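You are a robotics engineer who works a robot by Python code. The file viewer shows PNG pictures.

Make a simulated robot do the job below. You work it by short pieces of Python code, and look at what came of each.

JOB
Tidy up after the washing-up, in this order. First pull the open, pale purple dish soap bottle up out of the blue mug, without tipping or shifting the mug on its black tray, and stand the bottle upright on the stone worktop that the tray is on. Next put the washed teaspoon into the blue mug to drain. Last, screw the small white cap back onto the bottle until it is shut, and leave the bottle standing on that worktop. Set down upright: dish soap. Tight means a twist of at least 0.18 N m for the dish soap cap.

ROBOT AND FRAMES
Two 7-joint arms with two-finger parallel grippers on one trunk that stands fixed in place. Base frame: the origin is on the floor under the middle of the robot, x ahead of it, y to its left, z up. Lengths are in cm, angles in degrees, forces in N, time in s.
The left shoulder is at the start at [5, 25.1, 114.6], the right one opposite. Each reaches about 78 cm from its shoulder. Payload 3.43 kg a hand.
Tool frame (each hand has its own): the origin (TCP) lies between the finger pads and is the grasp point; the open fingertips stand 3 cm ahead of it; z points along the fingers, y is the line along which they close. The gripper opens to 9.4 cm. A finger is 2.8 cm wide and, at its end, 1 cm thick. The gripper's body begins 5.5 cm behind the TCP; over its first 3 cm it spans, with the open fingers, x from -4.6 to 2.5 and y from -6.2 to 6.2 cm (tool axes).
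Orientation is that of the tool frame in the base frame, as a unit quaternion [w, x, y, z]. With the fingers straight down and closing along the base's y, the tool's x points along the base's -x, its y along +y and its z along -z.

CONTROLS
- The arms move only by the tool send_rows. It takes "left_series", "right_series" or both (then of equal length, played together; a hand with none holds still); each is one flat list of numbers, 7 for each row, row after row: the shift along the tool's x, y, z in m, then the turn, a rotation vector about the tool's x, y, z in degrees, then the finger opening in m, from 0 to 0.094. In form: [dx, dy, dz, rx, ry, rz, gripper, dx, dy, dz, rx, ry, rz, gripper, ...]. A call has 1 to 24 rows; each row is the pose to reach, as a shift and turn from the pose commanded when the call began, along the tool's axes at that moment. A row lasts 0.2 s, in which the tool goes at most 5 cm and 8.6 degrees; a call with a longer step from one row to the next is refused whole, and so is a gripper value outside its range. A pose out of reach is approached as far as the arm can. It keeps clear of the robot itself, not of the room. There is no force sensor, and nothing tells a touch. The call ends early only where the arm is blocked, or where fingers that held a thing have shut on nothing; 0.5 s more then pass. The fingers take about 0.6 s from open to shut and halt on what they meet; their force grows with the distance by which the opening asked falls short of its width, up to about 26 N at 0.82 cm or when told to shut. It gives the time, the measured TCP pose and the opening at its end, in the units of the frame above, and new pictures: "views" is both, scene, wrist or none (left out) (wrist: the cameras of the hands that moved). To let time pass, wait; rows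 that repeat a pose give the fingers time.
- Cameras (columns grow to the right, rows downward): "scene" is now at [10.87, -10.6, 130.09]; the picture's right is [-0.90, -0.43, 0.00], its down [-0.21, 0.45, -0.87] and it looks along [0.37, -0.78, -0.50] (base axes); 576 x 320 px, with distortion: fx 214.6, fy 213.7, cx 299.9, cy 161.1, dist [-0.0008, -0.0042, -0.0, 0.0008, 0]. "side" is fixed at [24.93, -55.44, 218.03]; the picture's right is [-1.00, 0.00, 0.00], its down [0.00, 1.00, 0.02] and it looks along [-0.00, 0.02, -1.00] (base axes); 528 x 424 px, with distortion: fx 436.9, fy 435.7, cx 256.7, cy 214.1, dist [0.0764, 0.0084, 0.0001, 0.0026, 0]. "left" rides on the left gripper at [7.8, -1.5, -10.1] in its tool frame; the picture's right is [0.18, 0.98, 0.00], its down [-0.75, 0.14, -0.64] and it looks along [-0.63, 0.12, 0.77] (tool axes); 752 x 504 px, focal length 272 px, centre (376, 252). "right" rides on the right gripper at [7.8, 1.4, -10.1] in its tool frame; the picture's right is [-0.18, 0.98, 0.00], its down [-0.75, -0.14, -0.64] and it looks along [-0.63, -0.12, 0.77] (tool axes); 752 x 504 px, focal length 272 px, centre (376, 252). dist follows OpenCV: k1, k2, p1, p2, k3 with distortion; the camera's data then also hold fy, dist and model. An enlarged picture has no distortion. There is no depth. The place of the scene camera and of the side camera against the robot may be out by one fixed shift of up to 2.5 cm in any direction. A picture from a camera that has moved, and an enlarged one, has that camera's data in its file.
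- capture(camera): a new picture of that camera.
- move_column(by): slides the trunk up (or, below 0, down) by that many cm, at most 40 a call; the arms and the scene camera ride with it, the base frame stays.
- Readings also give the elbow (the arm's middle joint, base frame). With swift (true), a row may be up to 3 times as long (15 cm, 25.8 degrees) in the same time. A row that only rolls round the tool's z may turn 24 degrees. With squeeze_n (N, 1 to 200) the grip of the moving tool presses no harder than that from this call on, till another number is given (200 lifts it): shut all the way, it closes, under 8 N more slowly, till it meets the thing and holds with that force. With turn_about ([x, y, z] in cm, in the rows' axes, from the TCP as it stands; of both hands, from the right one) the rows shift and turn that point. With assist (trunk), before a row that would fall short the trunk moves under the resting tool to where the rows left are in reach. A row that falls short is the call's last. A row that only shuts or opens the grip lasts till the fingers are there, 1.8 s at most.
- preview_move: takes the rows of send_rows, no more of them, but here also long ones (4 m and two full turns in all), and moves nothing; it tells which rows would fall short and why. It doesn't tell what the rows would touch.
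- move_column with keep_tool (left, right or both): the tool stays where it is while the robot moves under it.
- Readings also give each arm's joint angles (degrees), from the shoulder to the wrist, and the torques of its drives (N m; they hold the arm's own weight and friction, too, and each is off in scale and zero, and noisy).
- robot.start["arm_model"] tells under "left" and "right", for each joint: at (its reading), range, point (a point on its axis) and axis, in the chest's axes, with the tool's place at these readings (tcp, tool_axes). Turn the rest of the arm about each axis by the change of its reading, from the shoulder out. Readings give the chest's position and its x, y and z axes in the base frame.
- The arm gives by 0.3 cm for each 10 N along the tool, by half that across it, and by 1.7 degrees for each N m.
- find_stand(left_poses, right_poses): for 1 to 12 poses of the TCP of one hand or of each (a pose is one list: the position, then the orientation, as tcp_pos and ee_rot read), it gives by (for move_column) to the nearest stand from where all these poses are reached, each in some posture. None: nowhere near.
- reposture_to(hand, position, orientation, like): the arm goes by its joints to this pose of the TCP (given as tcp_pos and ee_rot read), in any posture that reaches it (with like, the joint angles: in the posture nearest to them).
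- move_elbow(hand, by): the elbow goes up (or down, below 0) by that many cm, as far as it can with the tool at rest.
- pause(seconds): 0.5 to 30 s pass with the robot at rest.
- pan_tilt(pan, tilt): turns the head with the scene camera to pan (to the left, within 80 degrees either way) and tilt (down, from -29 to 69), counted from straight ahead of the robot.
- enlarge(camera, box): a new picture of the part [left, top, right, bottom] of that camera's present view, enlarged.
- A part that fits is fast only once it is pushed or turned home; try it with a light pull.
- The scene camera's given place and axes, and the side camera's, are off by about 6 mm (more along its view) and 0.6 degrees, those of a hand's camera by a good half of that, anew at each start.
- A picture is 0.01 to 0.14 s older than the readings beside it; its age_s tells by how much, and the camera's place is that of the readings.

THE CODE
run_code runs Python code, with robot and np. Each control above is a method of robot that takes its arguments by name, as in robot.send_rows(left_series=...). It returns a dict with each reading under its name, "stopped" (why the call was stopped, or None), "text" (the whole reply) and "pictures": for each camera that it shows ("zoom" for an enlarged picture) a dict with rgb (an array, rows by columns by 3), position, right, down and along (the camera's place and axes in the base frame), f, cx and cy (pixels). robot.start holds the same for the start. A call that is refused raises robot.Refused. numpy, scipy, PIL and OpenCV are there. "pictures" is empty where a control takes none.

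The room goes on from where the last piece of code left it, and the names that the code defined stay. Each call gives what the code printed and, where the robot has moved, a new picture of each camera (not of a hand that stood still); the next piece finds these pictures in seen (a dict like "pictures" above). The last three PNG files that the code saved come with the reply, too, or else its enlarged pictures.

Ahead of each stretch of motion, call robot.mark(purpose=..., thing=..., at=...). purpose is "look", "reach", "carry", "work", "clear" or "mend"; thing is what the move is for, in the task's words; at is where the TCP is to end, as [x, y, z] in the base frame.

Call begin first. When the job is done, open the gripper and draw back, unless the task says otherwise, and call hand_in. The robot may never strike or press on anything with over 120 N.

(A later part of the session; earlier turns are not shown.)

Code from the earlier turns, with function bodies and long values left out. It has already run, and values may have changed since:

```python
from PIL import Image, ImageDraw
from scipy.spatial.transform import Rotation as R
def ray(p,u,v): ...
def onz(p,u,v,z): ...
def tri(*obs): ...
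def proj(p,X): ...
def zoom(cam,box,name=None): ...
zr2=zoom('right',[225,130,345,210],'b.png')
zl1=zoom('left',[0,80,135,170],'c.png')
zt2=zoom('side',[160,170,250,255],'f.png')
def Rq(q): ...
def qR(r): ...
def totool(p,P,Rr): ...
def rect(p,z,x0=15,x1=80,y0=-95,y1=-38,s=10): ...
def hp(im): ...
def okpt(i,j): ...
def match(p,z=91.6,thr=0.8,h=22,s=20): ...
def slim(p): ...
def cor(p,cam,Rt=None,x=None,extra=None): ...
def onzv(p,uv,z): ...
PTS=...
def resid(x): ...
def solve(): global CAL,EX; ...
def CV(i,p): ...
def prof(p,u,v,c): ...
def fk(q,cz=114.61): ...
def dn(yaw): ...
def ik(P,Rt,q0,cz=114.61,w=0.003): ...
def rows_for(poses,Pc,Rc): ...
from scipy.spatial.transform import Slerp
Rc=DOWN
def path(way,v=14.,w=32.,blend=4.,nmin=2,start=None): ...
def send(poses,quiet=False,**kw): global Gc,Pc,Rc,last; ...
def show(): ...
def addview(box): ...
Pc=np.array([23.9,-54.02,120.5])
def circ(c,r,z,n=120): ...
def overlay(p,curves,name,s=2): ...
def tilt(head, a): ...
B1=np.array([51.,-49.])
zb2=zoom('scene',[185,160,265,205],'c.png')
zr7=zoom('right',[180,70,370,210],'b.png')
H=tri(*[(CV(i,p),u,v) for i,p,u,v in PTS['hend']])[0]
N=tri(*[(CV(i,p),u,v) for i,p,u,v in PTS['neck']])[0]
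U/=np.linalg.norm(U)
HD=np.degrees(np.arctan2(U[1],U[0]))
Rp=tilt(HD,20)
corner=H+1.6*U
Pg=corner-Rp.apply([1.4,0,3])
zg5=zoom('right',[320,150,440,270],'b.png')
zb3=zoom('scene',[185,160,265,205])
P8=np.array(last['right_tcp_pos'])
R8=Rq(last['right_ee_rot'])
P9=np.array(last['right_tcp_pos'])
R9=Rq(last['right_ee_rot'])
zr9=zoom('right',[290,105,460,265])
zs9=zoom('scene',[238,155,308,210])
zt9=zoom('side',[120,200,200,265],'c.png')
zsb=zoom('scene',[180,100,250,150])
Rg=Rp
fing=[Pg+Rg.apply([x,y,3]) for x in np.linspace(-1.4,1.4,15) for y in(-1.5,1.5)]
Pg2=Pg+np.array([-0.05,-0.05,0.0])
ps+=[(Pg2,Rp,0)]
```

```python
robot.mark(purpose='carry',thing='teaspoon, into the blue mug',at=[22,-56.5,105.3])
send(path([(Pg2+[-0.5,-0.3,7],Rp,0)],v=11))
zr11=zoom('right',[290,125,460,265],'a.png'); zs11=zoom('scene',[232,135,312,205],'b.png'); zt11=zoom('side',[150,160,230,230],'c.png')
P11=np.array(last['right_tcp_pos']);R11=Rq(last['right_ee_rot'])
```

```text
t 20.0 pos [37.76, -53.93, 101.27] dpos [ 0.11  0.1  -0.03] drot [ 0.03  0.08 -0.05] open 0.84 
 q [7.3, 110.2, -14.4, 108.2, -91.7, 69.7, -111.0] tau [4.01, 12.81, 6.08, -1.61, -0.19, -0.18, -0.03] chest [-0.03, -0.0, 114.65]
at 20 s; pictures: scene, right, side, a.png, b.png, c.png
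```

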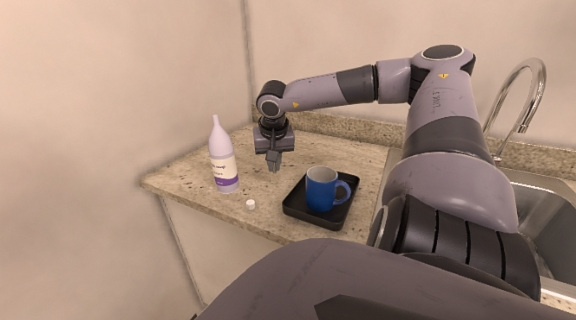

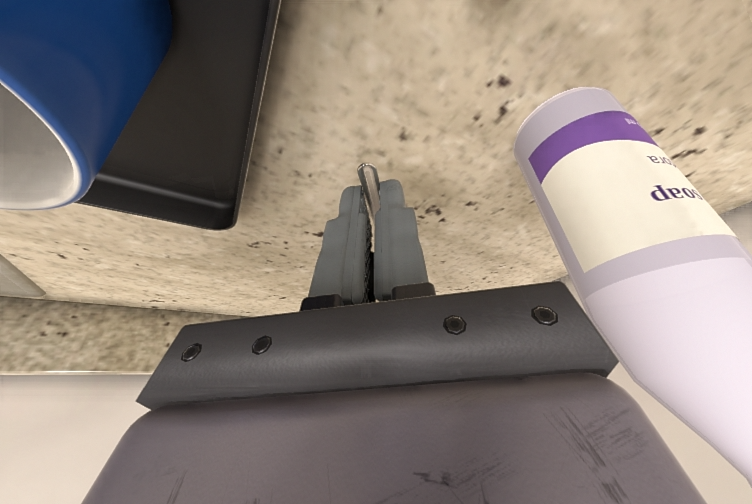

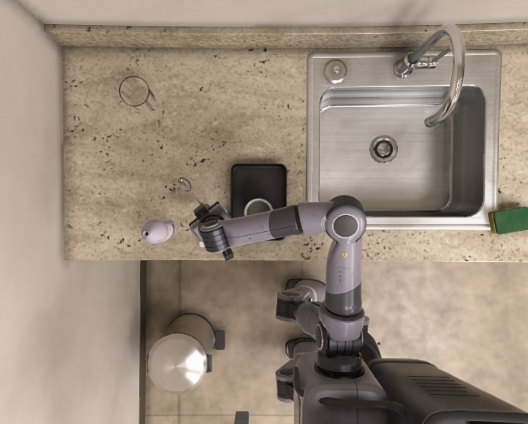

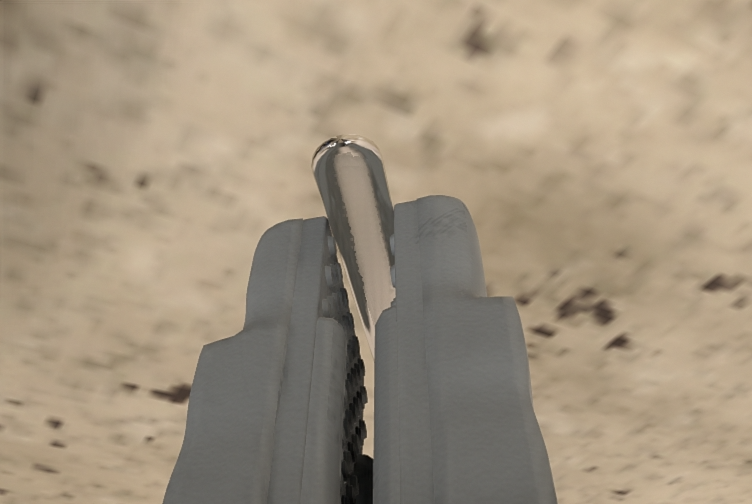

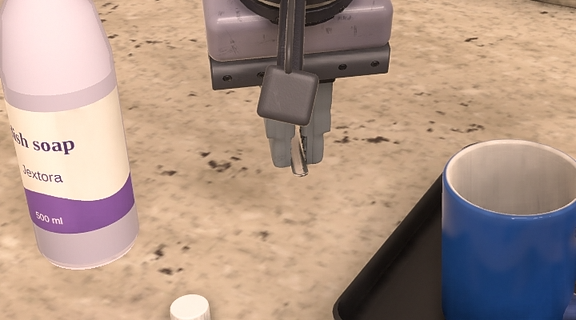

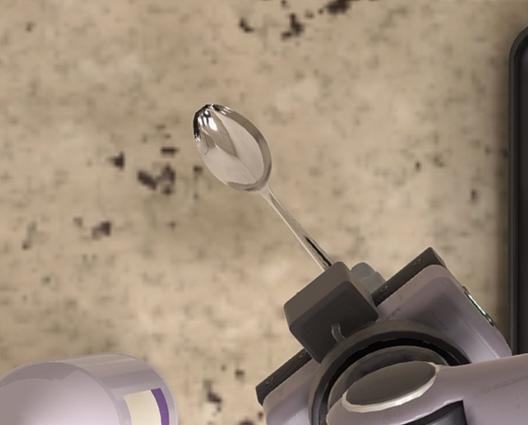

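```python
tipw=onz(CV(3,zt11),203,107,98.6); TIP=R11.inv().apply(tipw-P11); print(tipw,TIP)
MUG=np.array([23.85,-53.97])
Rd=tilt(-130,-58)
Pa=np.array([*MUG,103.0])-Rd.apply(TIP)
sl=Slerp([0,1],R.concatenate([Rp,Rd]))
ps=path([(np.array([35.5,-55,112]),sl(.25),0),(Pa+[3,0,1.5],sl(.85),0),(Pa,Rd,0)],v=16,w=38,blend=6)
q=np.array(last['right_joint angles'])
for P,Rr,g in ps:
    q,e=ik(P,Rr,q); f=fk(q)[2]; print(P,'tip',P+Rr.apply(TIP),'cam',P+Rr.apply([7.8,1.4,-10.1]),q.round(0),e.round(1),f[3])
print(len(ps),robot.preview_move(right_series=rows_for(ps+[(Pa-[0,0,10.4],Rd,0)],Pc,Rc))['text'])
```

```text
[ 45.32 -63.49  98.6 ] [-10.55  -0.11   6.66]
[ 37.45 -54.12 102.32] tip [ 44.76 -63.78  99.33] cam [ 32.01 -44.95 109.46] [  10.  111.  -15.  107.  -88.   71. -112.] 0.0 [  5.21 -53.17 124.87]
[ 37.04 -54.31 104.36] tip [ 43.82 -64.12 100.7 ] cam [ 32.09 -45.37 112.12] [  13.  111.  -15.  104.  -83.   74. -113.] 0.0 [  4.62 -53.07 125.14]
[ 36.42 -54.58 107.39] tip [ 42.4  -64.48 102.71] cam [ 32.17 -46.12 116.06] [  16.  112.  -13.  100.  -75.   79. -114.] 0.0 [  4.01 -52.94 125.43]
[ 35.72 -54.78 109.92] tip [ 40.89 -64.59 104.22] cam [ 32.13 -46.94 119.44] [  18.  112.  -12.   95.  -69.   84. -113.] 0.0 [  3.58 -52.85 125.61]
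[ 34.9  -54.86 111.75] tip [ 39.29 -64.42 105.04] cam [ 31.91 -47.79 122.04] [  20.  112.  -12.   92.  -63.   88. -111.] 0.0 [  3.09 -52.83 125.6 ]
[ 33.96 -54.83 112.87] tip [ 37.59 -63.97 105.19] cam [ 31.51 -48.65 123.85] [  24.  113.  -15.   89.  -59.   90. -108.] 0.0 [  2.4  -52.85 125.39]
[ 32.94 -54.73 113.48] tip [ 35.85 -63.28 104.88] cam [ 30.94 -49.54 125.05] [  28.  113.  -19.   88.  -54.   91. -105.] 0.0 [  1.45 -52.83 125.17]
[ 31.92 -54.62 114.07] tip [ 34.17 -62.44 104.62] cam [ 30.29 -50.52 126.13] [  33.  114.  -24.   87.  -49.   91. -102.] 0.0 [  0.4  -52.72 125.07]
[ 30.89 -54.51 114.67] tip [ 32.55 -61.47 104.44] cam [ 29.54 -51.57 127.09] [ 37. 115. -29.  86. -43.  91. -99.] 0.0 [ -0.74 -52.51 125.05]
[ 29.87 -54.4  115.26] tip [ 31.   -60.37 104.36] cam [ 28.69 -52.66 127.92] [ 41. 117. -35.  86. -38.  91. -96.] 0.0 [ -1.96 -52.22 125.07]
[ 28.84 -54.3  115.85] tip [ 29.55 -59.17 104.39] cam [ 27.75 -53.79 128.63] [ 45. 119. -40.  86. -33.  90. -94.] 0.0 [ -3.24 -51.84 125.1 ]
[ 27.82 -54.19 116.43] tip [ 28.18 -57.89 104.53] cam [ 26.7  -54.92 129.2 ] [ 48. 121. -44.  86. -27.  90. -91.] 0.0 [ -4.58 -51.39 125.11]
[ 26.67 -54.11 116.62] tip [ 26.79 -56.58 104.39] cam [ 25.43 -56.08 129.25] [ 52. 124. -50.  88. -22.  88. -88.] 0.0 [ -6.12 -50.81 125.03]
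[ 25.33 -54.09 116.19] tip [ 25.31 -55.27 103.77] cam [ 23.87 -57.25 128.55] [ 55. 127. -57.  90. -17.  86. -87.] 0.0 [ -7.85 -50.08 124.8 ]
[ 24.37 -54.09 115.71] tip [ 24.32 -54.4  103.24] cam [ 22.71 -58.01 127.82] [ 58. 129. -61.  91. -14.  85. -86.] 0.0 [ -9.03 -49.52 124.58]
[ 23.9  -54.09 115.47] tip [ 23.85 -53.97 103.  ] cam [ 22.12 -58.38 127.44] [ 59. 130. -63.  92. -13.  84. -86.] 0.0 [ -9.61 -49.23 124.46]
16 every row is in reach
at 20 s; pictures: scene, side
```

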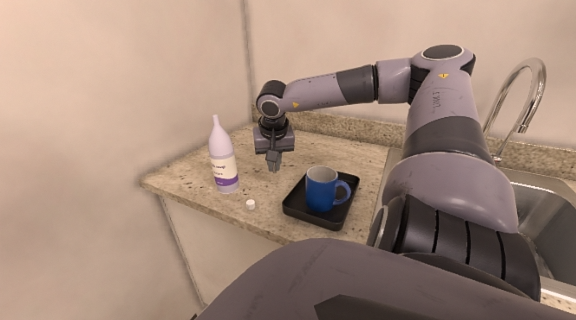

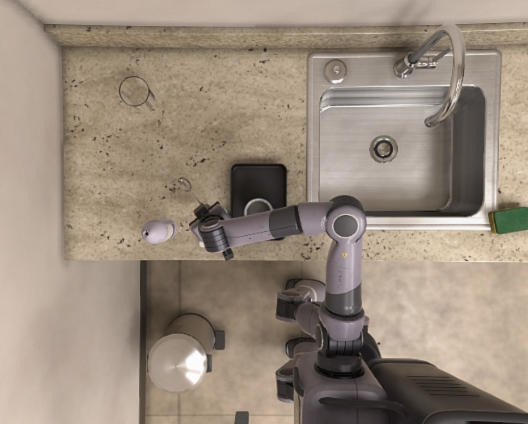

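```python
robot.mark(purpose='carry',thing='teaspoon, into the blue mug',at=[23.9,-54.1,105.0])
send(ps)
P12=np.array(last['right_tcp_pos']);R12=Rq(last['right_ee_rot'])
zr12=zoom('right',[290,125,460,305]); zs12=zoom('scene',[280,105,370,215]); zt12=zoom('side',[220,175,300,245])
sp=np.array([P12+R12.apply(TIP)])
overlay(CV(2,zs12),[sp,circ(MUG,3.6,101,40)],'a.png');overlay(CV(3,zt12),[sp,circ(MUG,3.6,101,40)],'b.png')
```

```text
t 23.6 pos [23.89, -54.13, 115.47] dpos [-0.01 -0.04 -0.  ] drot [0.31 0.03 0.2 ] open 0.84 
 q [60.9, 128.8, -63.7, 91.8, -14.5, 85.1, -84.1] tau [-1.23, 6.95, 6.9, -1.67, 0.58, 0.06, -0.02] chest [-0.03, -0.0, 114.65]
at 24 s; pictures: scene, right, side, a.png, b.png
```

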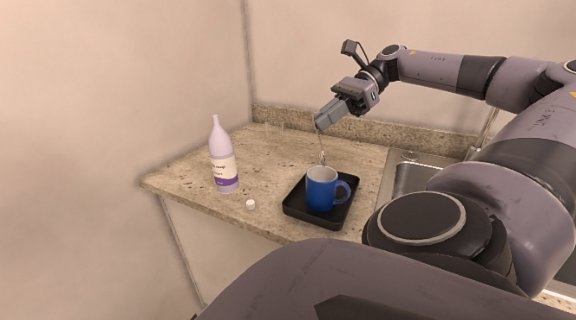

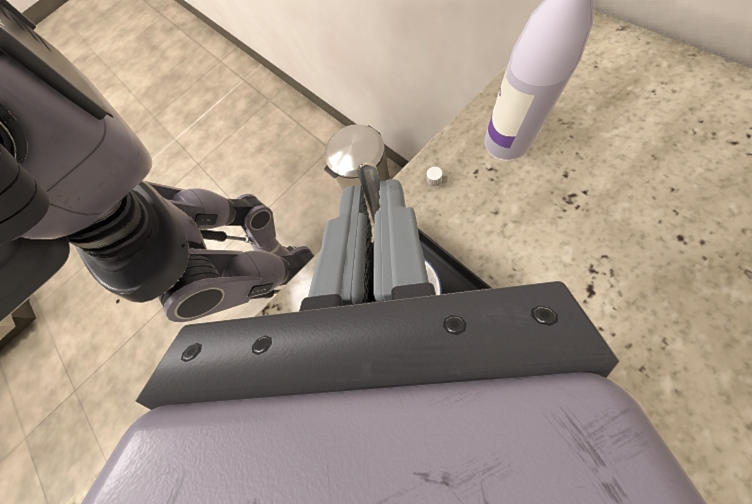

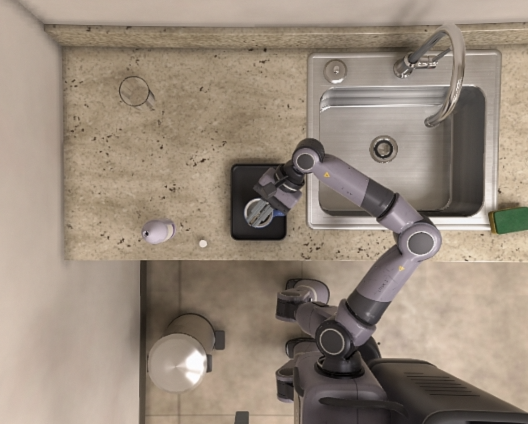

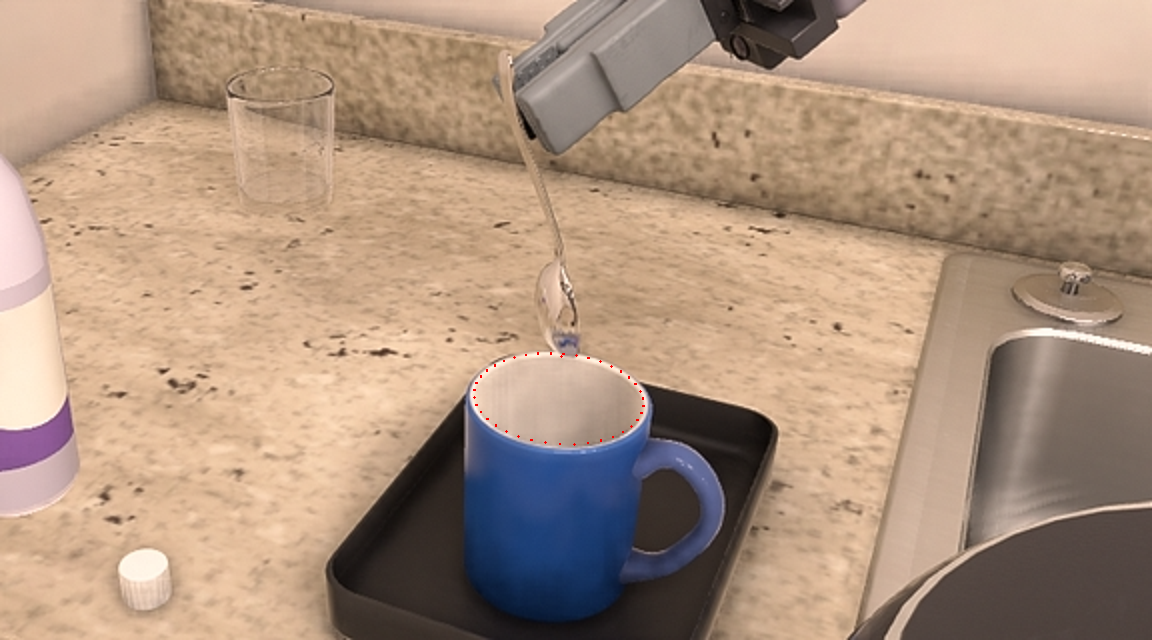

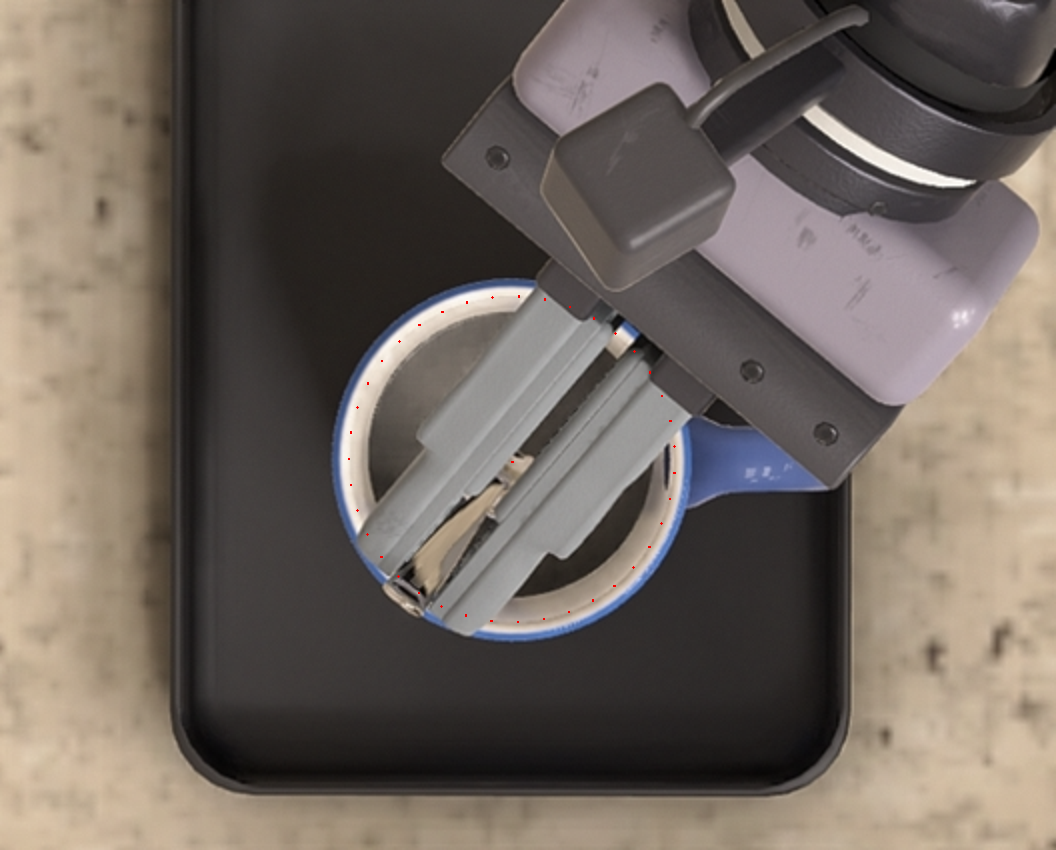

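```python
Pd=Pa-np.array([0.25,0.3,10.6])
send(path([(Pd,Rd,0)],v=10))
zs13=zoom('scene',[285,140,365,218])
robot.mark(purpose='clear',thing='teaspoon',at=[float(x) for x in Pd])
send([(Pd,Rd,4.2)])
zs14=zoom('scene',[285,140,365,218]); Image.fromarray(np.vstack([zs13['rgb'],zs14['rgb']])).save('a.png'); zt14=zoom('side',[220,175,300,245],'b.png')
```

```text
t 25.7 pos [23.58, -54.47, 104.91] dpos [-0.07 -0.08  0.04] drot [-0.01 -0.    0.08] open 0.84 
 q [64.9, 126.3, -82.9, 94.8, -16.3, 76.2, -98.4] tau [-1.09, 5.91, 6.25, -1.17, 0.62, 0.36, -0.04] chest [-0.03, -0.0, 114.65]
t 26.4 pos [23.58, -54.47, 104.9] dpos [-0.07 -0.08  0.03] drot [-0.01 -0.    0.08] open 4.19 
 q [64.9, 126.2, -82.9, 94.8, -16.3, 76.2, -98.4] tau [-0.98, 6.52, 6.27, -0.88, 0.6, 0.19, 0.01] chest [-0.03, -0.0, 114.65]
at 26 s; pictures: scene, right, side, a.png, b.png
```

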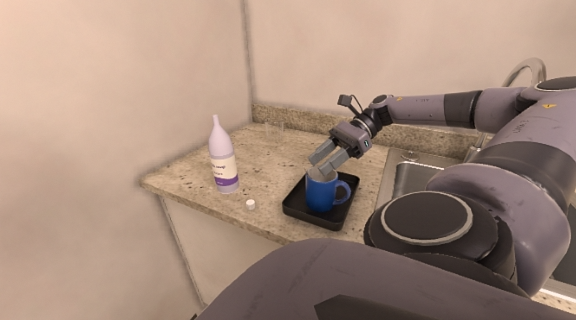

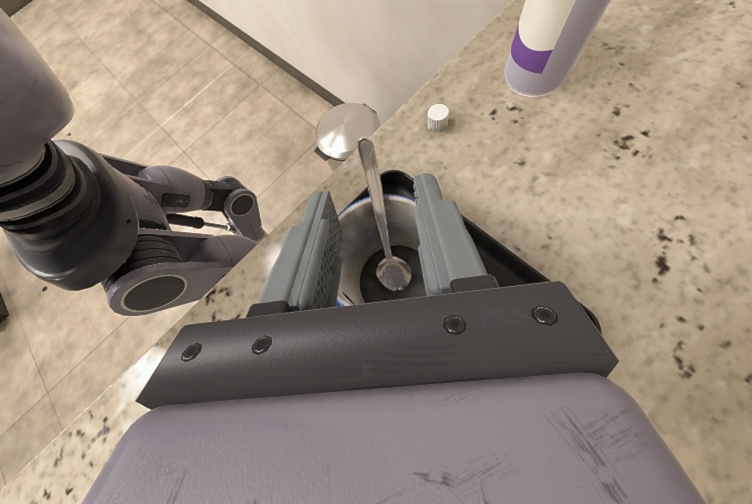

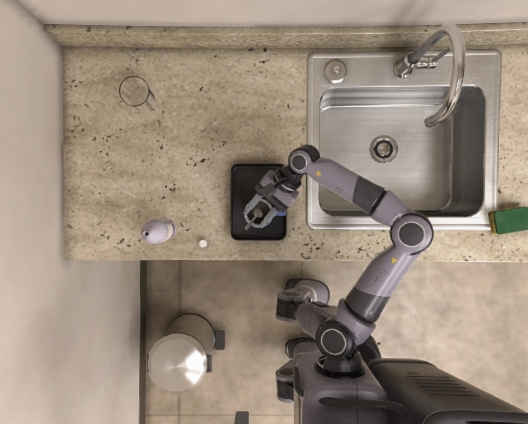

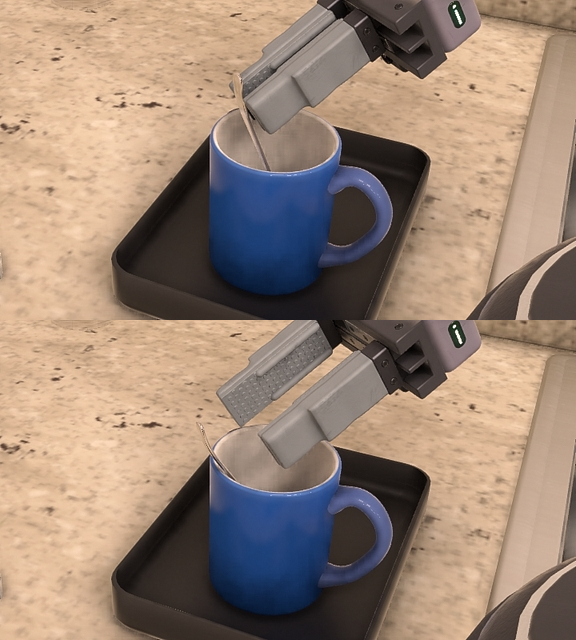

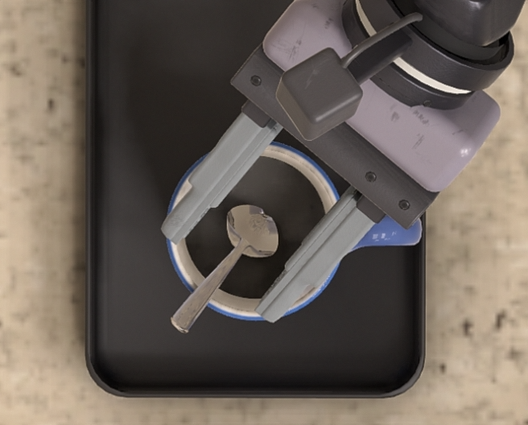

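```python
def box(x,y,z,n=5): return np.array([[a,b,c] for a in np.linspace(*x,n) for b in np.linspace(*y,n) for c in np.linspace(*z,n)])
def hand(g): return np.vstack([box((-1.4,1.4),(g/2,g/2+1.6),(-5.5,3)),box((-1.4,1.4),(-g/2-1.6,-g/2),(-5.5,3)),box((-4.6,2.5),(-6.2,6.2),(-12,-5.5),7),box((5.8,10.8),(-.8,3.6),(-14,-8.5)),box((-4.5,4.5),(-4.5,4.5),(-23,-12))])
def cyl(X,c,r,top): return np.hypot(np.maximum(np.linalg.norm(X[:,:2]-c,axis=1)-r,0),np.maximum(X[:,2]-top,0)).min()
def clear(ps):
    return np.array([[cyl(P+Rr.apply(hand(g)),*o) for o in((B1,3.3,113.2),(MUG,4,101),(np.array([27.,-49.8]),1,105.5))] for P,Rr,g in ps])
CAP=np.array([39.81,-44.93]); Rk=dn(-25)
sl=Slerp([0,1],R.concatenate([Rd,Rk]))
ps=path([(np.array([23.6,-54.6,113.5]),sl(.12),4.2),(np.array([38,-46.3,112]),sl(.85),4.2),(np.array([*CAP,104]),Rk,4.2),(np.array([*CAP,97.5]),Rk,4.2)],v=17,w=39,blend=4)
cl=clear(ps);print(cl.T); tx=robot.preview_move(right_series=rows_for(ps,Pc,Rc))['text'];print(len(ps),tx)
if cl[:,0].min()>3 and cl[3:,1:].min()>2 and tx.startswith('every'):
    robot.mark(purpose='reach',thing='small white cap',at=[*CAP,94.3])
    send(ps)
    P15=np.array(last['right_tcp_pos']);R15=Rq(last['right_ee_rot'])
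    zr15=zoom('right',[305,130,445,225],'a.png'); zs15=zoom('scene',[215,165,285,220],'b.png')
```

```text
[[19.7  19.69 19.58 18.94 17.79 16.58 15.4  14.02 12.72 10.55  8.62  7.06
   6.01  5.35  4.42  3.91  4.08  4.03  4.03  4.03]
 [ 2.14  4.23  7.1   8.61  8.68  8.36  8.07  7.84  7.74  7.9   8.36  9.1
  10.08 10.68 10.53 10.11 10.3   9.58  8.53  8.19]
 [ 2.05  2.98  4.59  5.42  5.01  4.32  3.74  3.34  3.16  3.34  4.04  4.85
   5.71  6.65  7.27  8.13  7.88  6.98  6.93  6.93]]
20 every row is in reach
t 31.3 pos [39.85, -44.92, 97.57] dpos [0.04 0.01 0.07] drot [ 0.16  0.2  -0.07] open 4.19 
 q [87.8, 79.3, -83.8, 101.5, -89.4, 94.0, -132.7] tau [5.26, 1.61, 6.36, 0.33, 0.0, -0.01, 0.05] chest [-0.03, -0.0, 114.67]
at 31 s; pictures: scene, right, side, a.png, b.png
```

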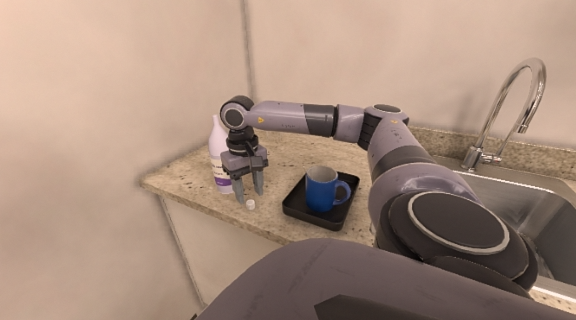

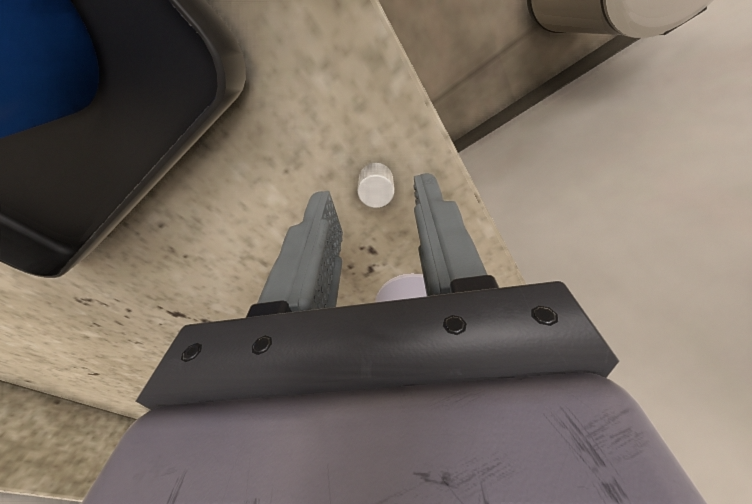

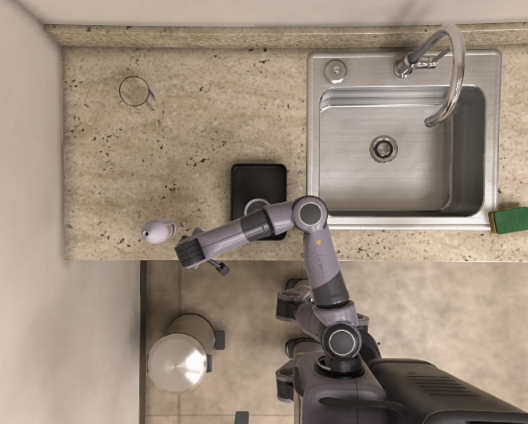

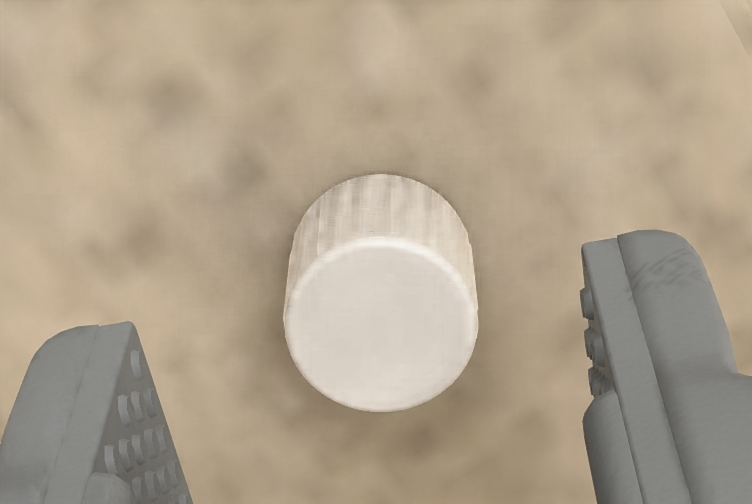

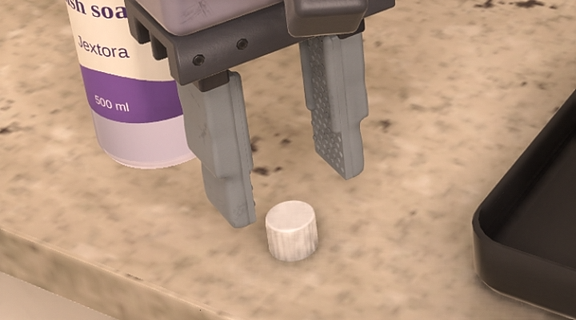

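```python
def TC(p,P,Rr): return cor(totool(p,P,Rr),'right',R.identity())
c=TC(zr15,P15,R15)
for zz in(4.65,4.8,4.95):
    pts=np.array([onz(c,*uv,zz) for uv in((381,236),(381,412),(284,322),(478,322))]); print(zz,(pts[0]+pts[1])/2,np.linalg.norm(pts[0]-pts[1]),np.linalg.norm(pts[2]-pts[3]))
print('fingers',onz(c,131,321,3),onz(c,582,244,3))
print('capbottom',[onz(c,381,174,z) for z in(6.3,6.5,6.7)])
print(last['right_elbow'],last['text'])
print('bottle mouth',tri((CV(3,zt9),170,221),(CV(8,zg5),355,329)))
Image.fromarray(zsb['rgb']).save('a.png')
```

```text
4.65 [0.03 0.01 4.65] 2.1378180240943974 2.128921415611866
4.8 [-0.05 -0.01  4.8 ] 2.1601628024421444 2.1511732053411485
4.95 [-0.13 -0.02  4.95] 2.1825075807898906 2.17342499507043
fingers [ 1.41 -2.2   3.  ] [1.4  2.18 3.  ]
capbottom [array([1.07, 0.2 , 6.3 ]), array([0.99, 0.19, 6.5 ]), array([0.91, 0.17, 6.7 ])]
[12.46, -53.97, 114.66] t: 31.3
left_tcp_pos: [27.4, -5.52, 125.63]
left_ee_rot: [0.0, 0.0, 1.0, -0.001]
left_opening: 9.4
left_joint angles: [129.1, -3.7, -72.0, 76.9, -52.9, 109.7, -86.2]
left_joint torques: [8.2, 3.55, 4.59, -3.62, 0.13, -0.01, -0.03]
left_elbow: [27.32, 21.19, 133.94]
right_tcp_pos: [39.85, -44.92, 97.57]
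right_ee_rot: [-0.002, 0.217, 0.976, 0.001]
right_opening: 4.19
right_joint angles: [87.8, 79.3, -83.8, 101.5, -89.4, 94.0, -132.7]
right_joint torques: [5.26, 1.61, 6.36, 0.33, 0.0, -0.01, 0.05]
right_elbow: [12.46, -53.97, 114.66]
right joints allow a turn about the tool's z of: [300.0, -40.0]
trunk travel left (down, up): [-36.2, 7.0]
chest position: [-0.03, -0.0, 114.67]
chest axes: [[1.0, 0.0, 0.0], [0.0, 1.0, 0.0], [0.0, 0.0, 1.0]]
head pan, tilt: [-64.6, 29.7]
bottle mouth (array([ 50.92, -49.03, 113.15]), [0.01, 0.01])
at 31 s; pictures: a.png
```

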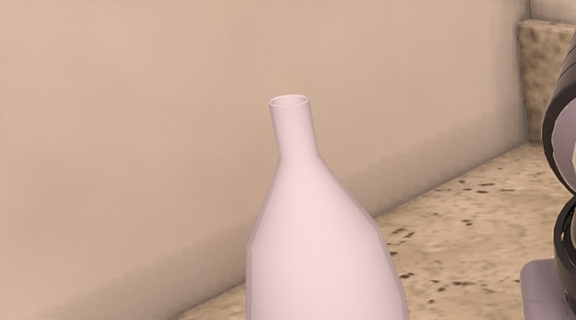

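```python
Pk=np.array([*CAP,94.22])+Rk.apply([-0.05,0,0])
ps=path([(Pk,Rk,3.3)],v=7)+[(Pk,Rk,0)]
send(ps)
P16=np.array(last['right_tcp_pos']);R16=Rq(last['right_ee_rot'])
zr16=zoom('right',[320,150,440,270],'a.png'); zs16=zoom('scene',[215,165,285,220],'b.png')
PTS['mouth2']=[(3,zt9,170,221),(8,zg5,355,329),(2,zsb,288.5,101)]
M2,e=tri(*[(CV(i,p),u,v) for i,p,u,v in PTS['mouth2']]);print(M2,e)
print('mouth in tool at release',[onz(TC(zg5,P8,R8),355,329,z) for z in(.9,1.0,1.1)])
Rs=dn(-22)
ps=path([(Pk+[-0.3,0,24],Rk,0),(np.array([*M2[:2],119.5]),Rs,0),(np.array([*M2[:2],117.3]),Rs,0)],v=17,blend=3.5)
for P,Rr,g in ps: print(P)
print(robot.preview_move(right_series=rows_for(ps,Pc,Rc))['text'])
```

```text
t 33.2 pos [39.97, -45.1, 94.19] dpos [ 0.11 -0.15 -0.03] drot [ 0.05  0.22 -0.18] open 2.03 
 q [83.9, 79.3, -85.6, 101.1, -91.3, 88.7, -133.0] tau [5.33, 1.87, 6.52, 0.08, 0.01, 0.05, 0.03] chest [-0.03, -0.0, 114.67]
[ 50.92 -49.01 113.18] [0.02, 0.02, 0.03]
mouth in tool at release [array([ 0.06, -0.07,  0.9 ]), array([-0.01, -0.08,  1.  ]), array([-0.07, -0.1 ,  1.1 ])]
[ 39.84 -44.95  95.28]
[ 39.82 -44.95  97.41]
[ 39.78 -44.95 100.61]
[ 39.74 -44.95 103.8 ]
[ 39.7  -44.95 107.  ]
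[ 39.66 -44.95 110.19]
[ 39.62 -44.95 113.39]
[ 39.81 -45.03 116.36]
[ 41.27 -45.56 118.14]
[ 44.01 -46.54 118.72]
[ 47.   -47.61 119.06]
[ 49.99 -48.68 119.39]
[ 50.92 -49.01 118.36]
[ 50.92 -49.01 117.3 ]
every row is in reach
at 33 s; pictures: scene, right, side, a.png, b.png
```

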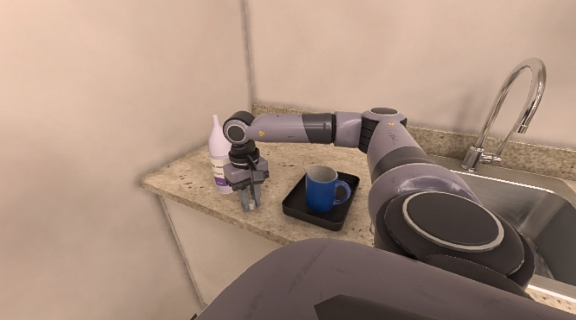

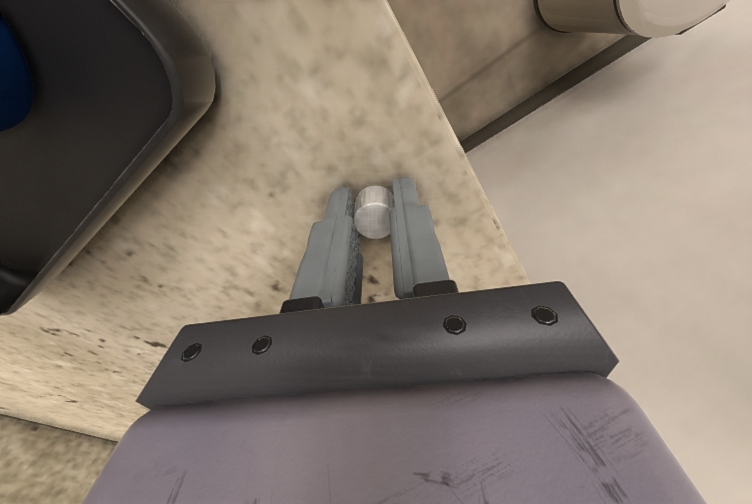

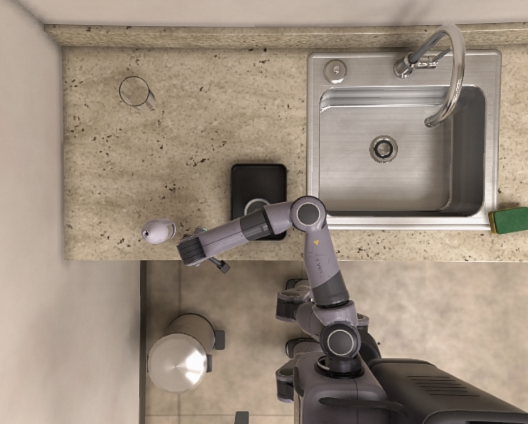

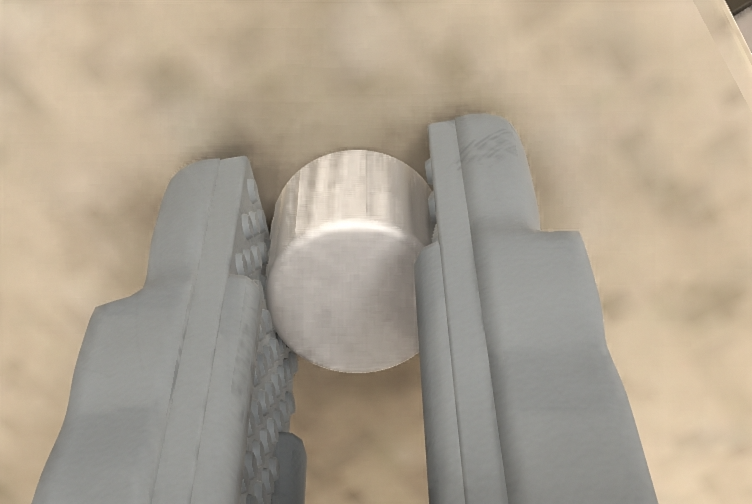

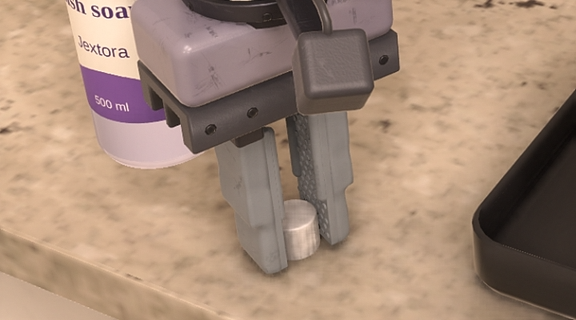

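```python
ps=path([(Pk+[-0.3,0,24.5],Rk,0),(np.array([*M2[:2],119.3]),Rs,0),(np.array([*M2[:2],117.3]),Rs,0)],v=16,blend=3.5)
robot.mark(purpose='carry',thing='small white cap, onto the bottle',at=[float(M2[0]),float(M2[1]),115.2])
send(ps); print(last['text'])
P17=np.array(last['right_tcp_pos']);R17=Rq(last['right_ee_rot'])
zr17=zoom('right',[310,100,450,250],'a.png'); zs17=zoom('scene',[180,85,250,135],'b.png'); zl17=robot.capture(camera='left')['pictures']['left']
print(proj(zl17,M2))
```

```text
t 36.6 pos [50.96, -49.09, 117.41] dpos [ 0.04 -0.08  0.11] drot [-0.36 -0.05 -0.26] open 2.03 
 q [124.3, 44.3, -113.8, 41.6, -75.2, 108.7, -163.1] tau [8.85, -4.39, 4.3, -0.78, 0.06, -0.02, 0.06] chest [-0.02, -0.01, 114.66]
t: 36.6
left_tcp_pos: [27.41, -5.53, 125.63]
left_ee_rot: [0.0, 0.0, 1.0, -0.001]
left_opening: 9.4
left_joint angles: [129.1, -3.7, -72.0, 76.9, -52.9, 109.7, -86.2]
left_joint torques: [7.86, 3.8, 4.56, -3.72, 0.12, -0.02, -0.02]
left_elbow: [27.32, 21.19, 133.94]
right_tcp_pos: [50.96, -49.09, 117.41]
right_ee_rot: [0.001, 0.193, 0.981, -0.003]
right_opening: 2.03
right_joint angles: [124.3, 44.3, -113.8, 41.6, -75.2, 108.7, -163.1]
right_joint torques: [8.85, -4.39, 4.3, -0.78, 0.06, -0.02, 0.06]
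right_elbow: [23.77, -44.53, 126.95]
right joints allow a turn about the tool's z of: [340.0, -10.0]
trunk travel left (down, up): [-36.2, 7.0]
chest position: [-0.02, -0.01, 114.66]
chest axes: [[1.0, 0.0001, -0.0001], [-0.0001, 1.0, 0.0001], [0.0001, -0.0001, 1.0]]
head pan, tilt: [-64.6, 29.7]
[[-22.93 277.73]]
at 37 s; pictures: scene, right, side, a.png, b.png
```

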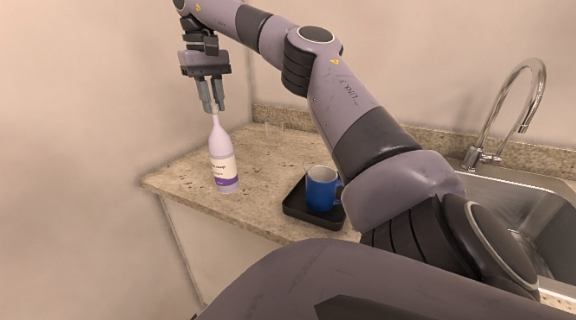

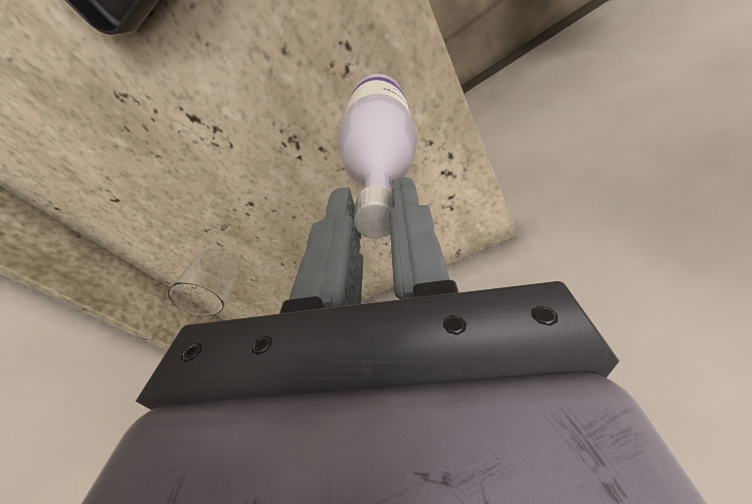

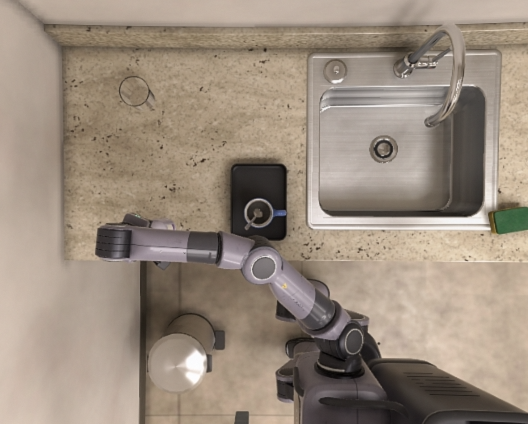

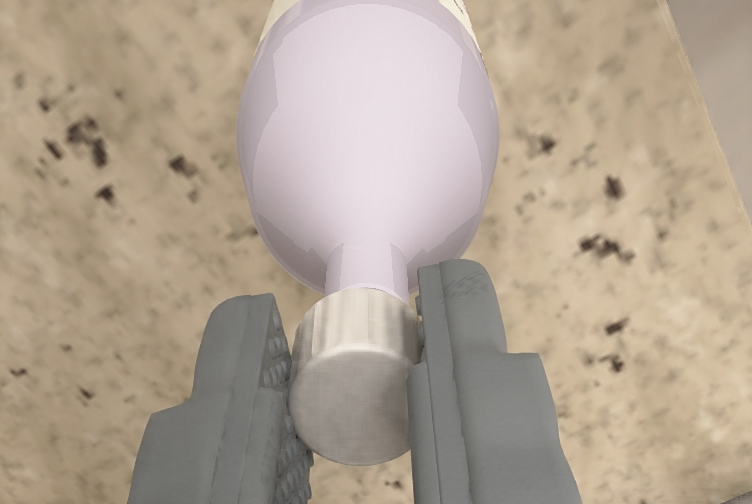

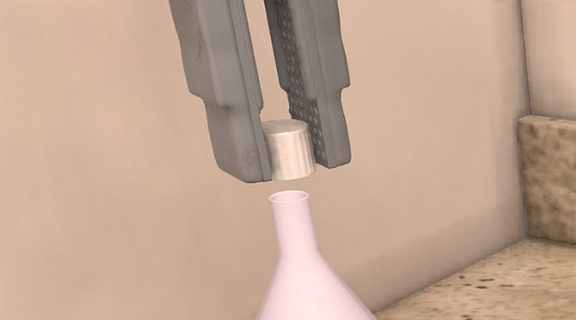

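```python
zr18=zoom('right',[335,160,415,245]); c=TC(zr18,P17,R17)
c16=TC(zr16,P16,R16)
print('cap top',(onz(c16,352,219,1.5)+onz(c16,357,373,1.5))/2, 'bottom edge',onz(c16,352,150,3.25))
c17=TC(zr17,P17,R17)
print('mouth near edge',onz(c17,366,284,4.15),'neck sides',onz(c17,326,285,5),onz(c17,408,280,5),'body',(onz(c17,237,135,11.5)+onz(c17,499,130,11.5))/2)
overlay(c,[circ([0,0],1.09,1.5,50),circ([0,0],1.09,3.25,50),circ([0,0],.76,4.15,50),circ([0,0],.76,6.25,50)],'a.png')
s=CV(2,zs17)
overlay(s,[circ(M2[:2],.76,113.18,24),circ(M2[:2],1.09,114.05,30),circ(M2[:2],1.09,115.8,30)],'b.png',3)
```

```text
cap top [ 0.1  -0.02  1.5 ] bottom edge [1.14 0.14 3.25]
mouth near edge [0.86 0.19 4.15] neck sides [ 0.55 -0.57  5.  ] [0.39 0.85 5.  ] body [ 0.9   0.26 11.5 ]
at 37 s; pictures: a.png, b.png
```

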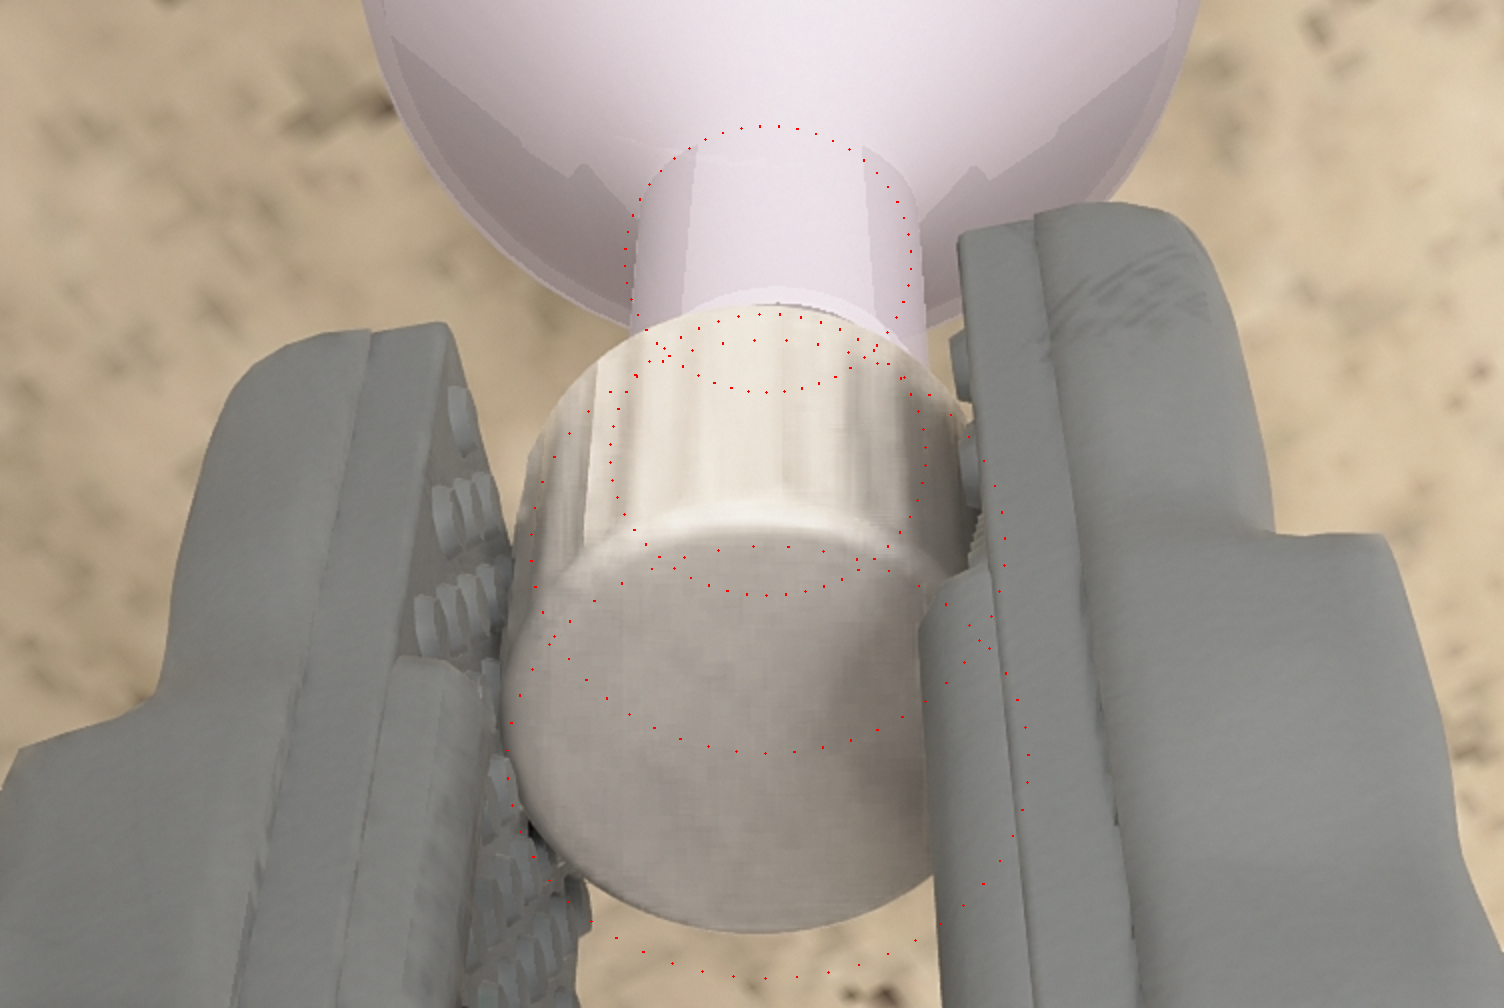

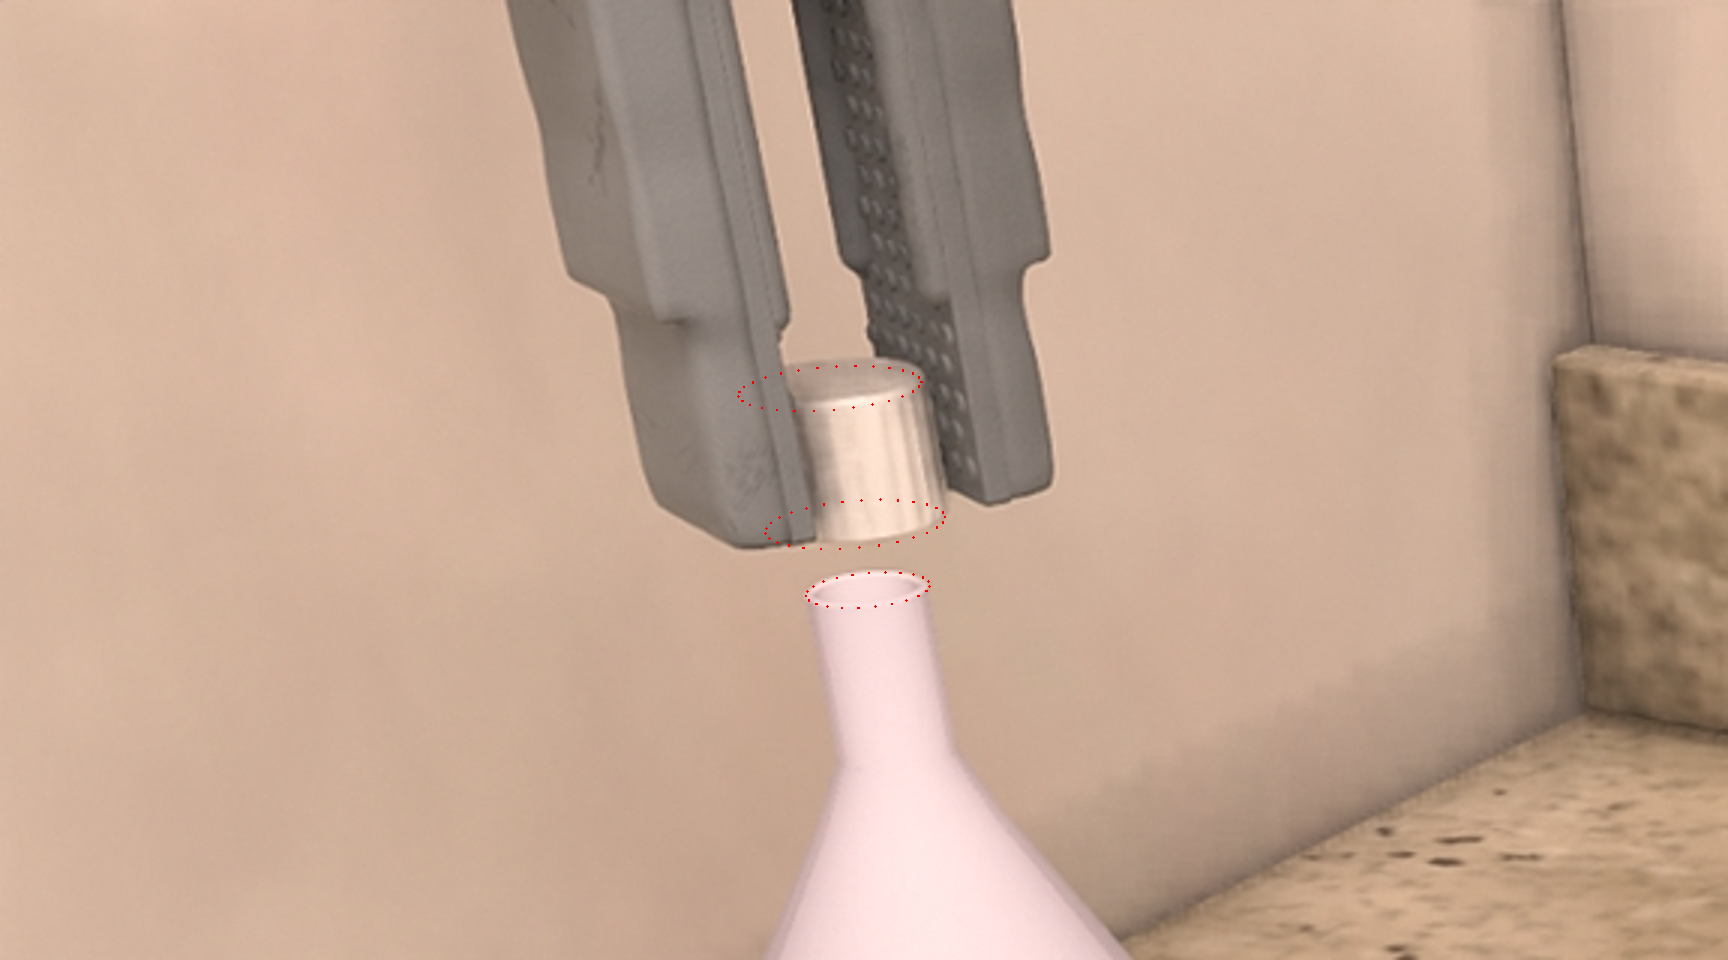

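```python
TAU0=np.array(last['right_joint torques'])
def force(r=None):
    r=r or last; q=np.array(r['right_joint angles']); P,Rr,pts,axs=fk(q); X=P+Rr.apply([0,0,2.3])
    J=np.cross(axs,(X-pts)/100); W=1/np.array([.4,.4,.3,.3,.08,.08,.04])
    return np.linalg.lstsq(J*W[:,None],(np.array(r['right_joint torques'])-TAU0)*W,rcond=None)[0]
AXP=(Pc+Rs.apply([0,0.08,0]))[:2]
send([(np.array([*AXP,z]),Rs,0) for z in(117.0,116.5,116.0,115.6,115.3,115.1)])
print('force',force())
zs19=zoom('scene',[180,85,250,135]); zr19=zoom('right',[310,100,450,250],'a.png')
overlay(CV(2,zs19),[circ(M2[:2],1.09,111.93,30),circ(M2[:2],1.09,113.68,30)],'b.png',2)
```

```text
t 38.0 pos [50.86, -49.01, 115.27] dpos [-0.09 -0.07  0.17] drot [-0.13 -0.09 -0.26] open 2.03 
 q [123.0, 47.2, -113.5, 46.9, -75.3, 106.0, -160.5] tau [7.28, -4.2, 3.59, -0.58, 0.06, 0.09, 0.01] chest [-0.07, 0.03, 114.68]
force [-0.47  0.09 -3.25]
at 38 s; pictures: scene, right, side, a.png, b.png
```

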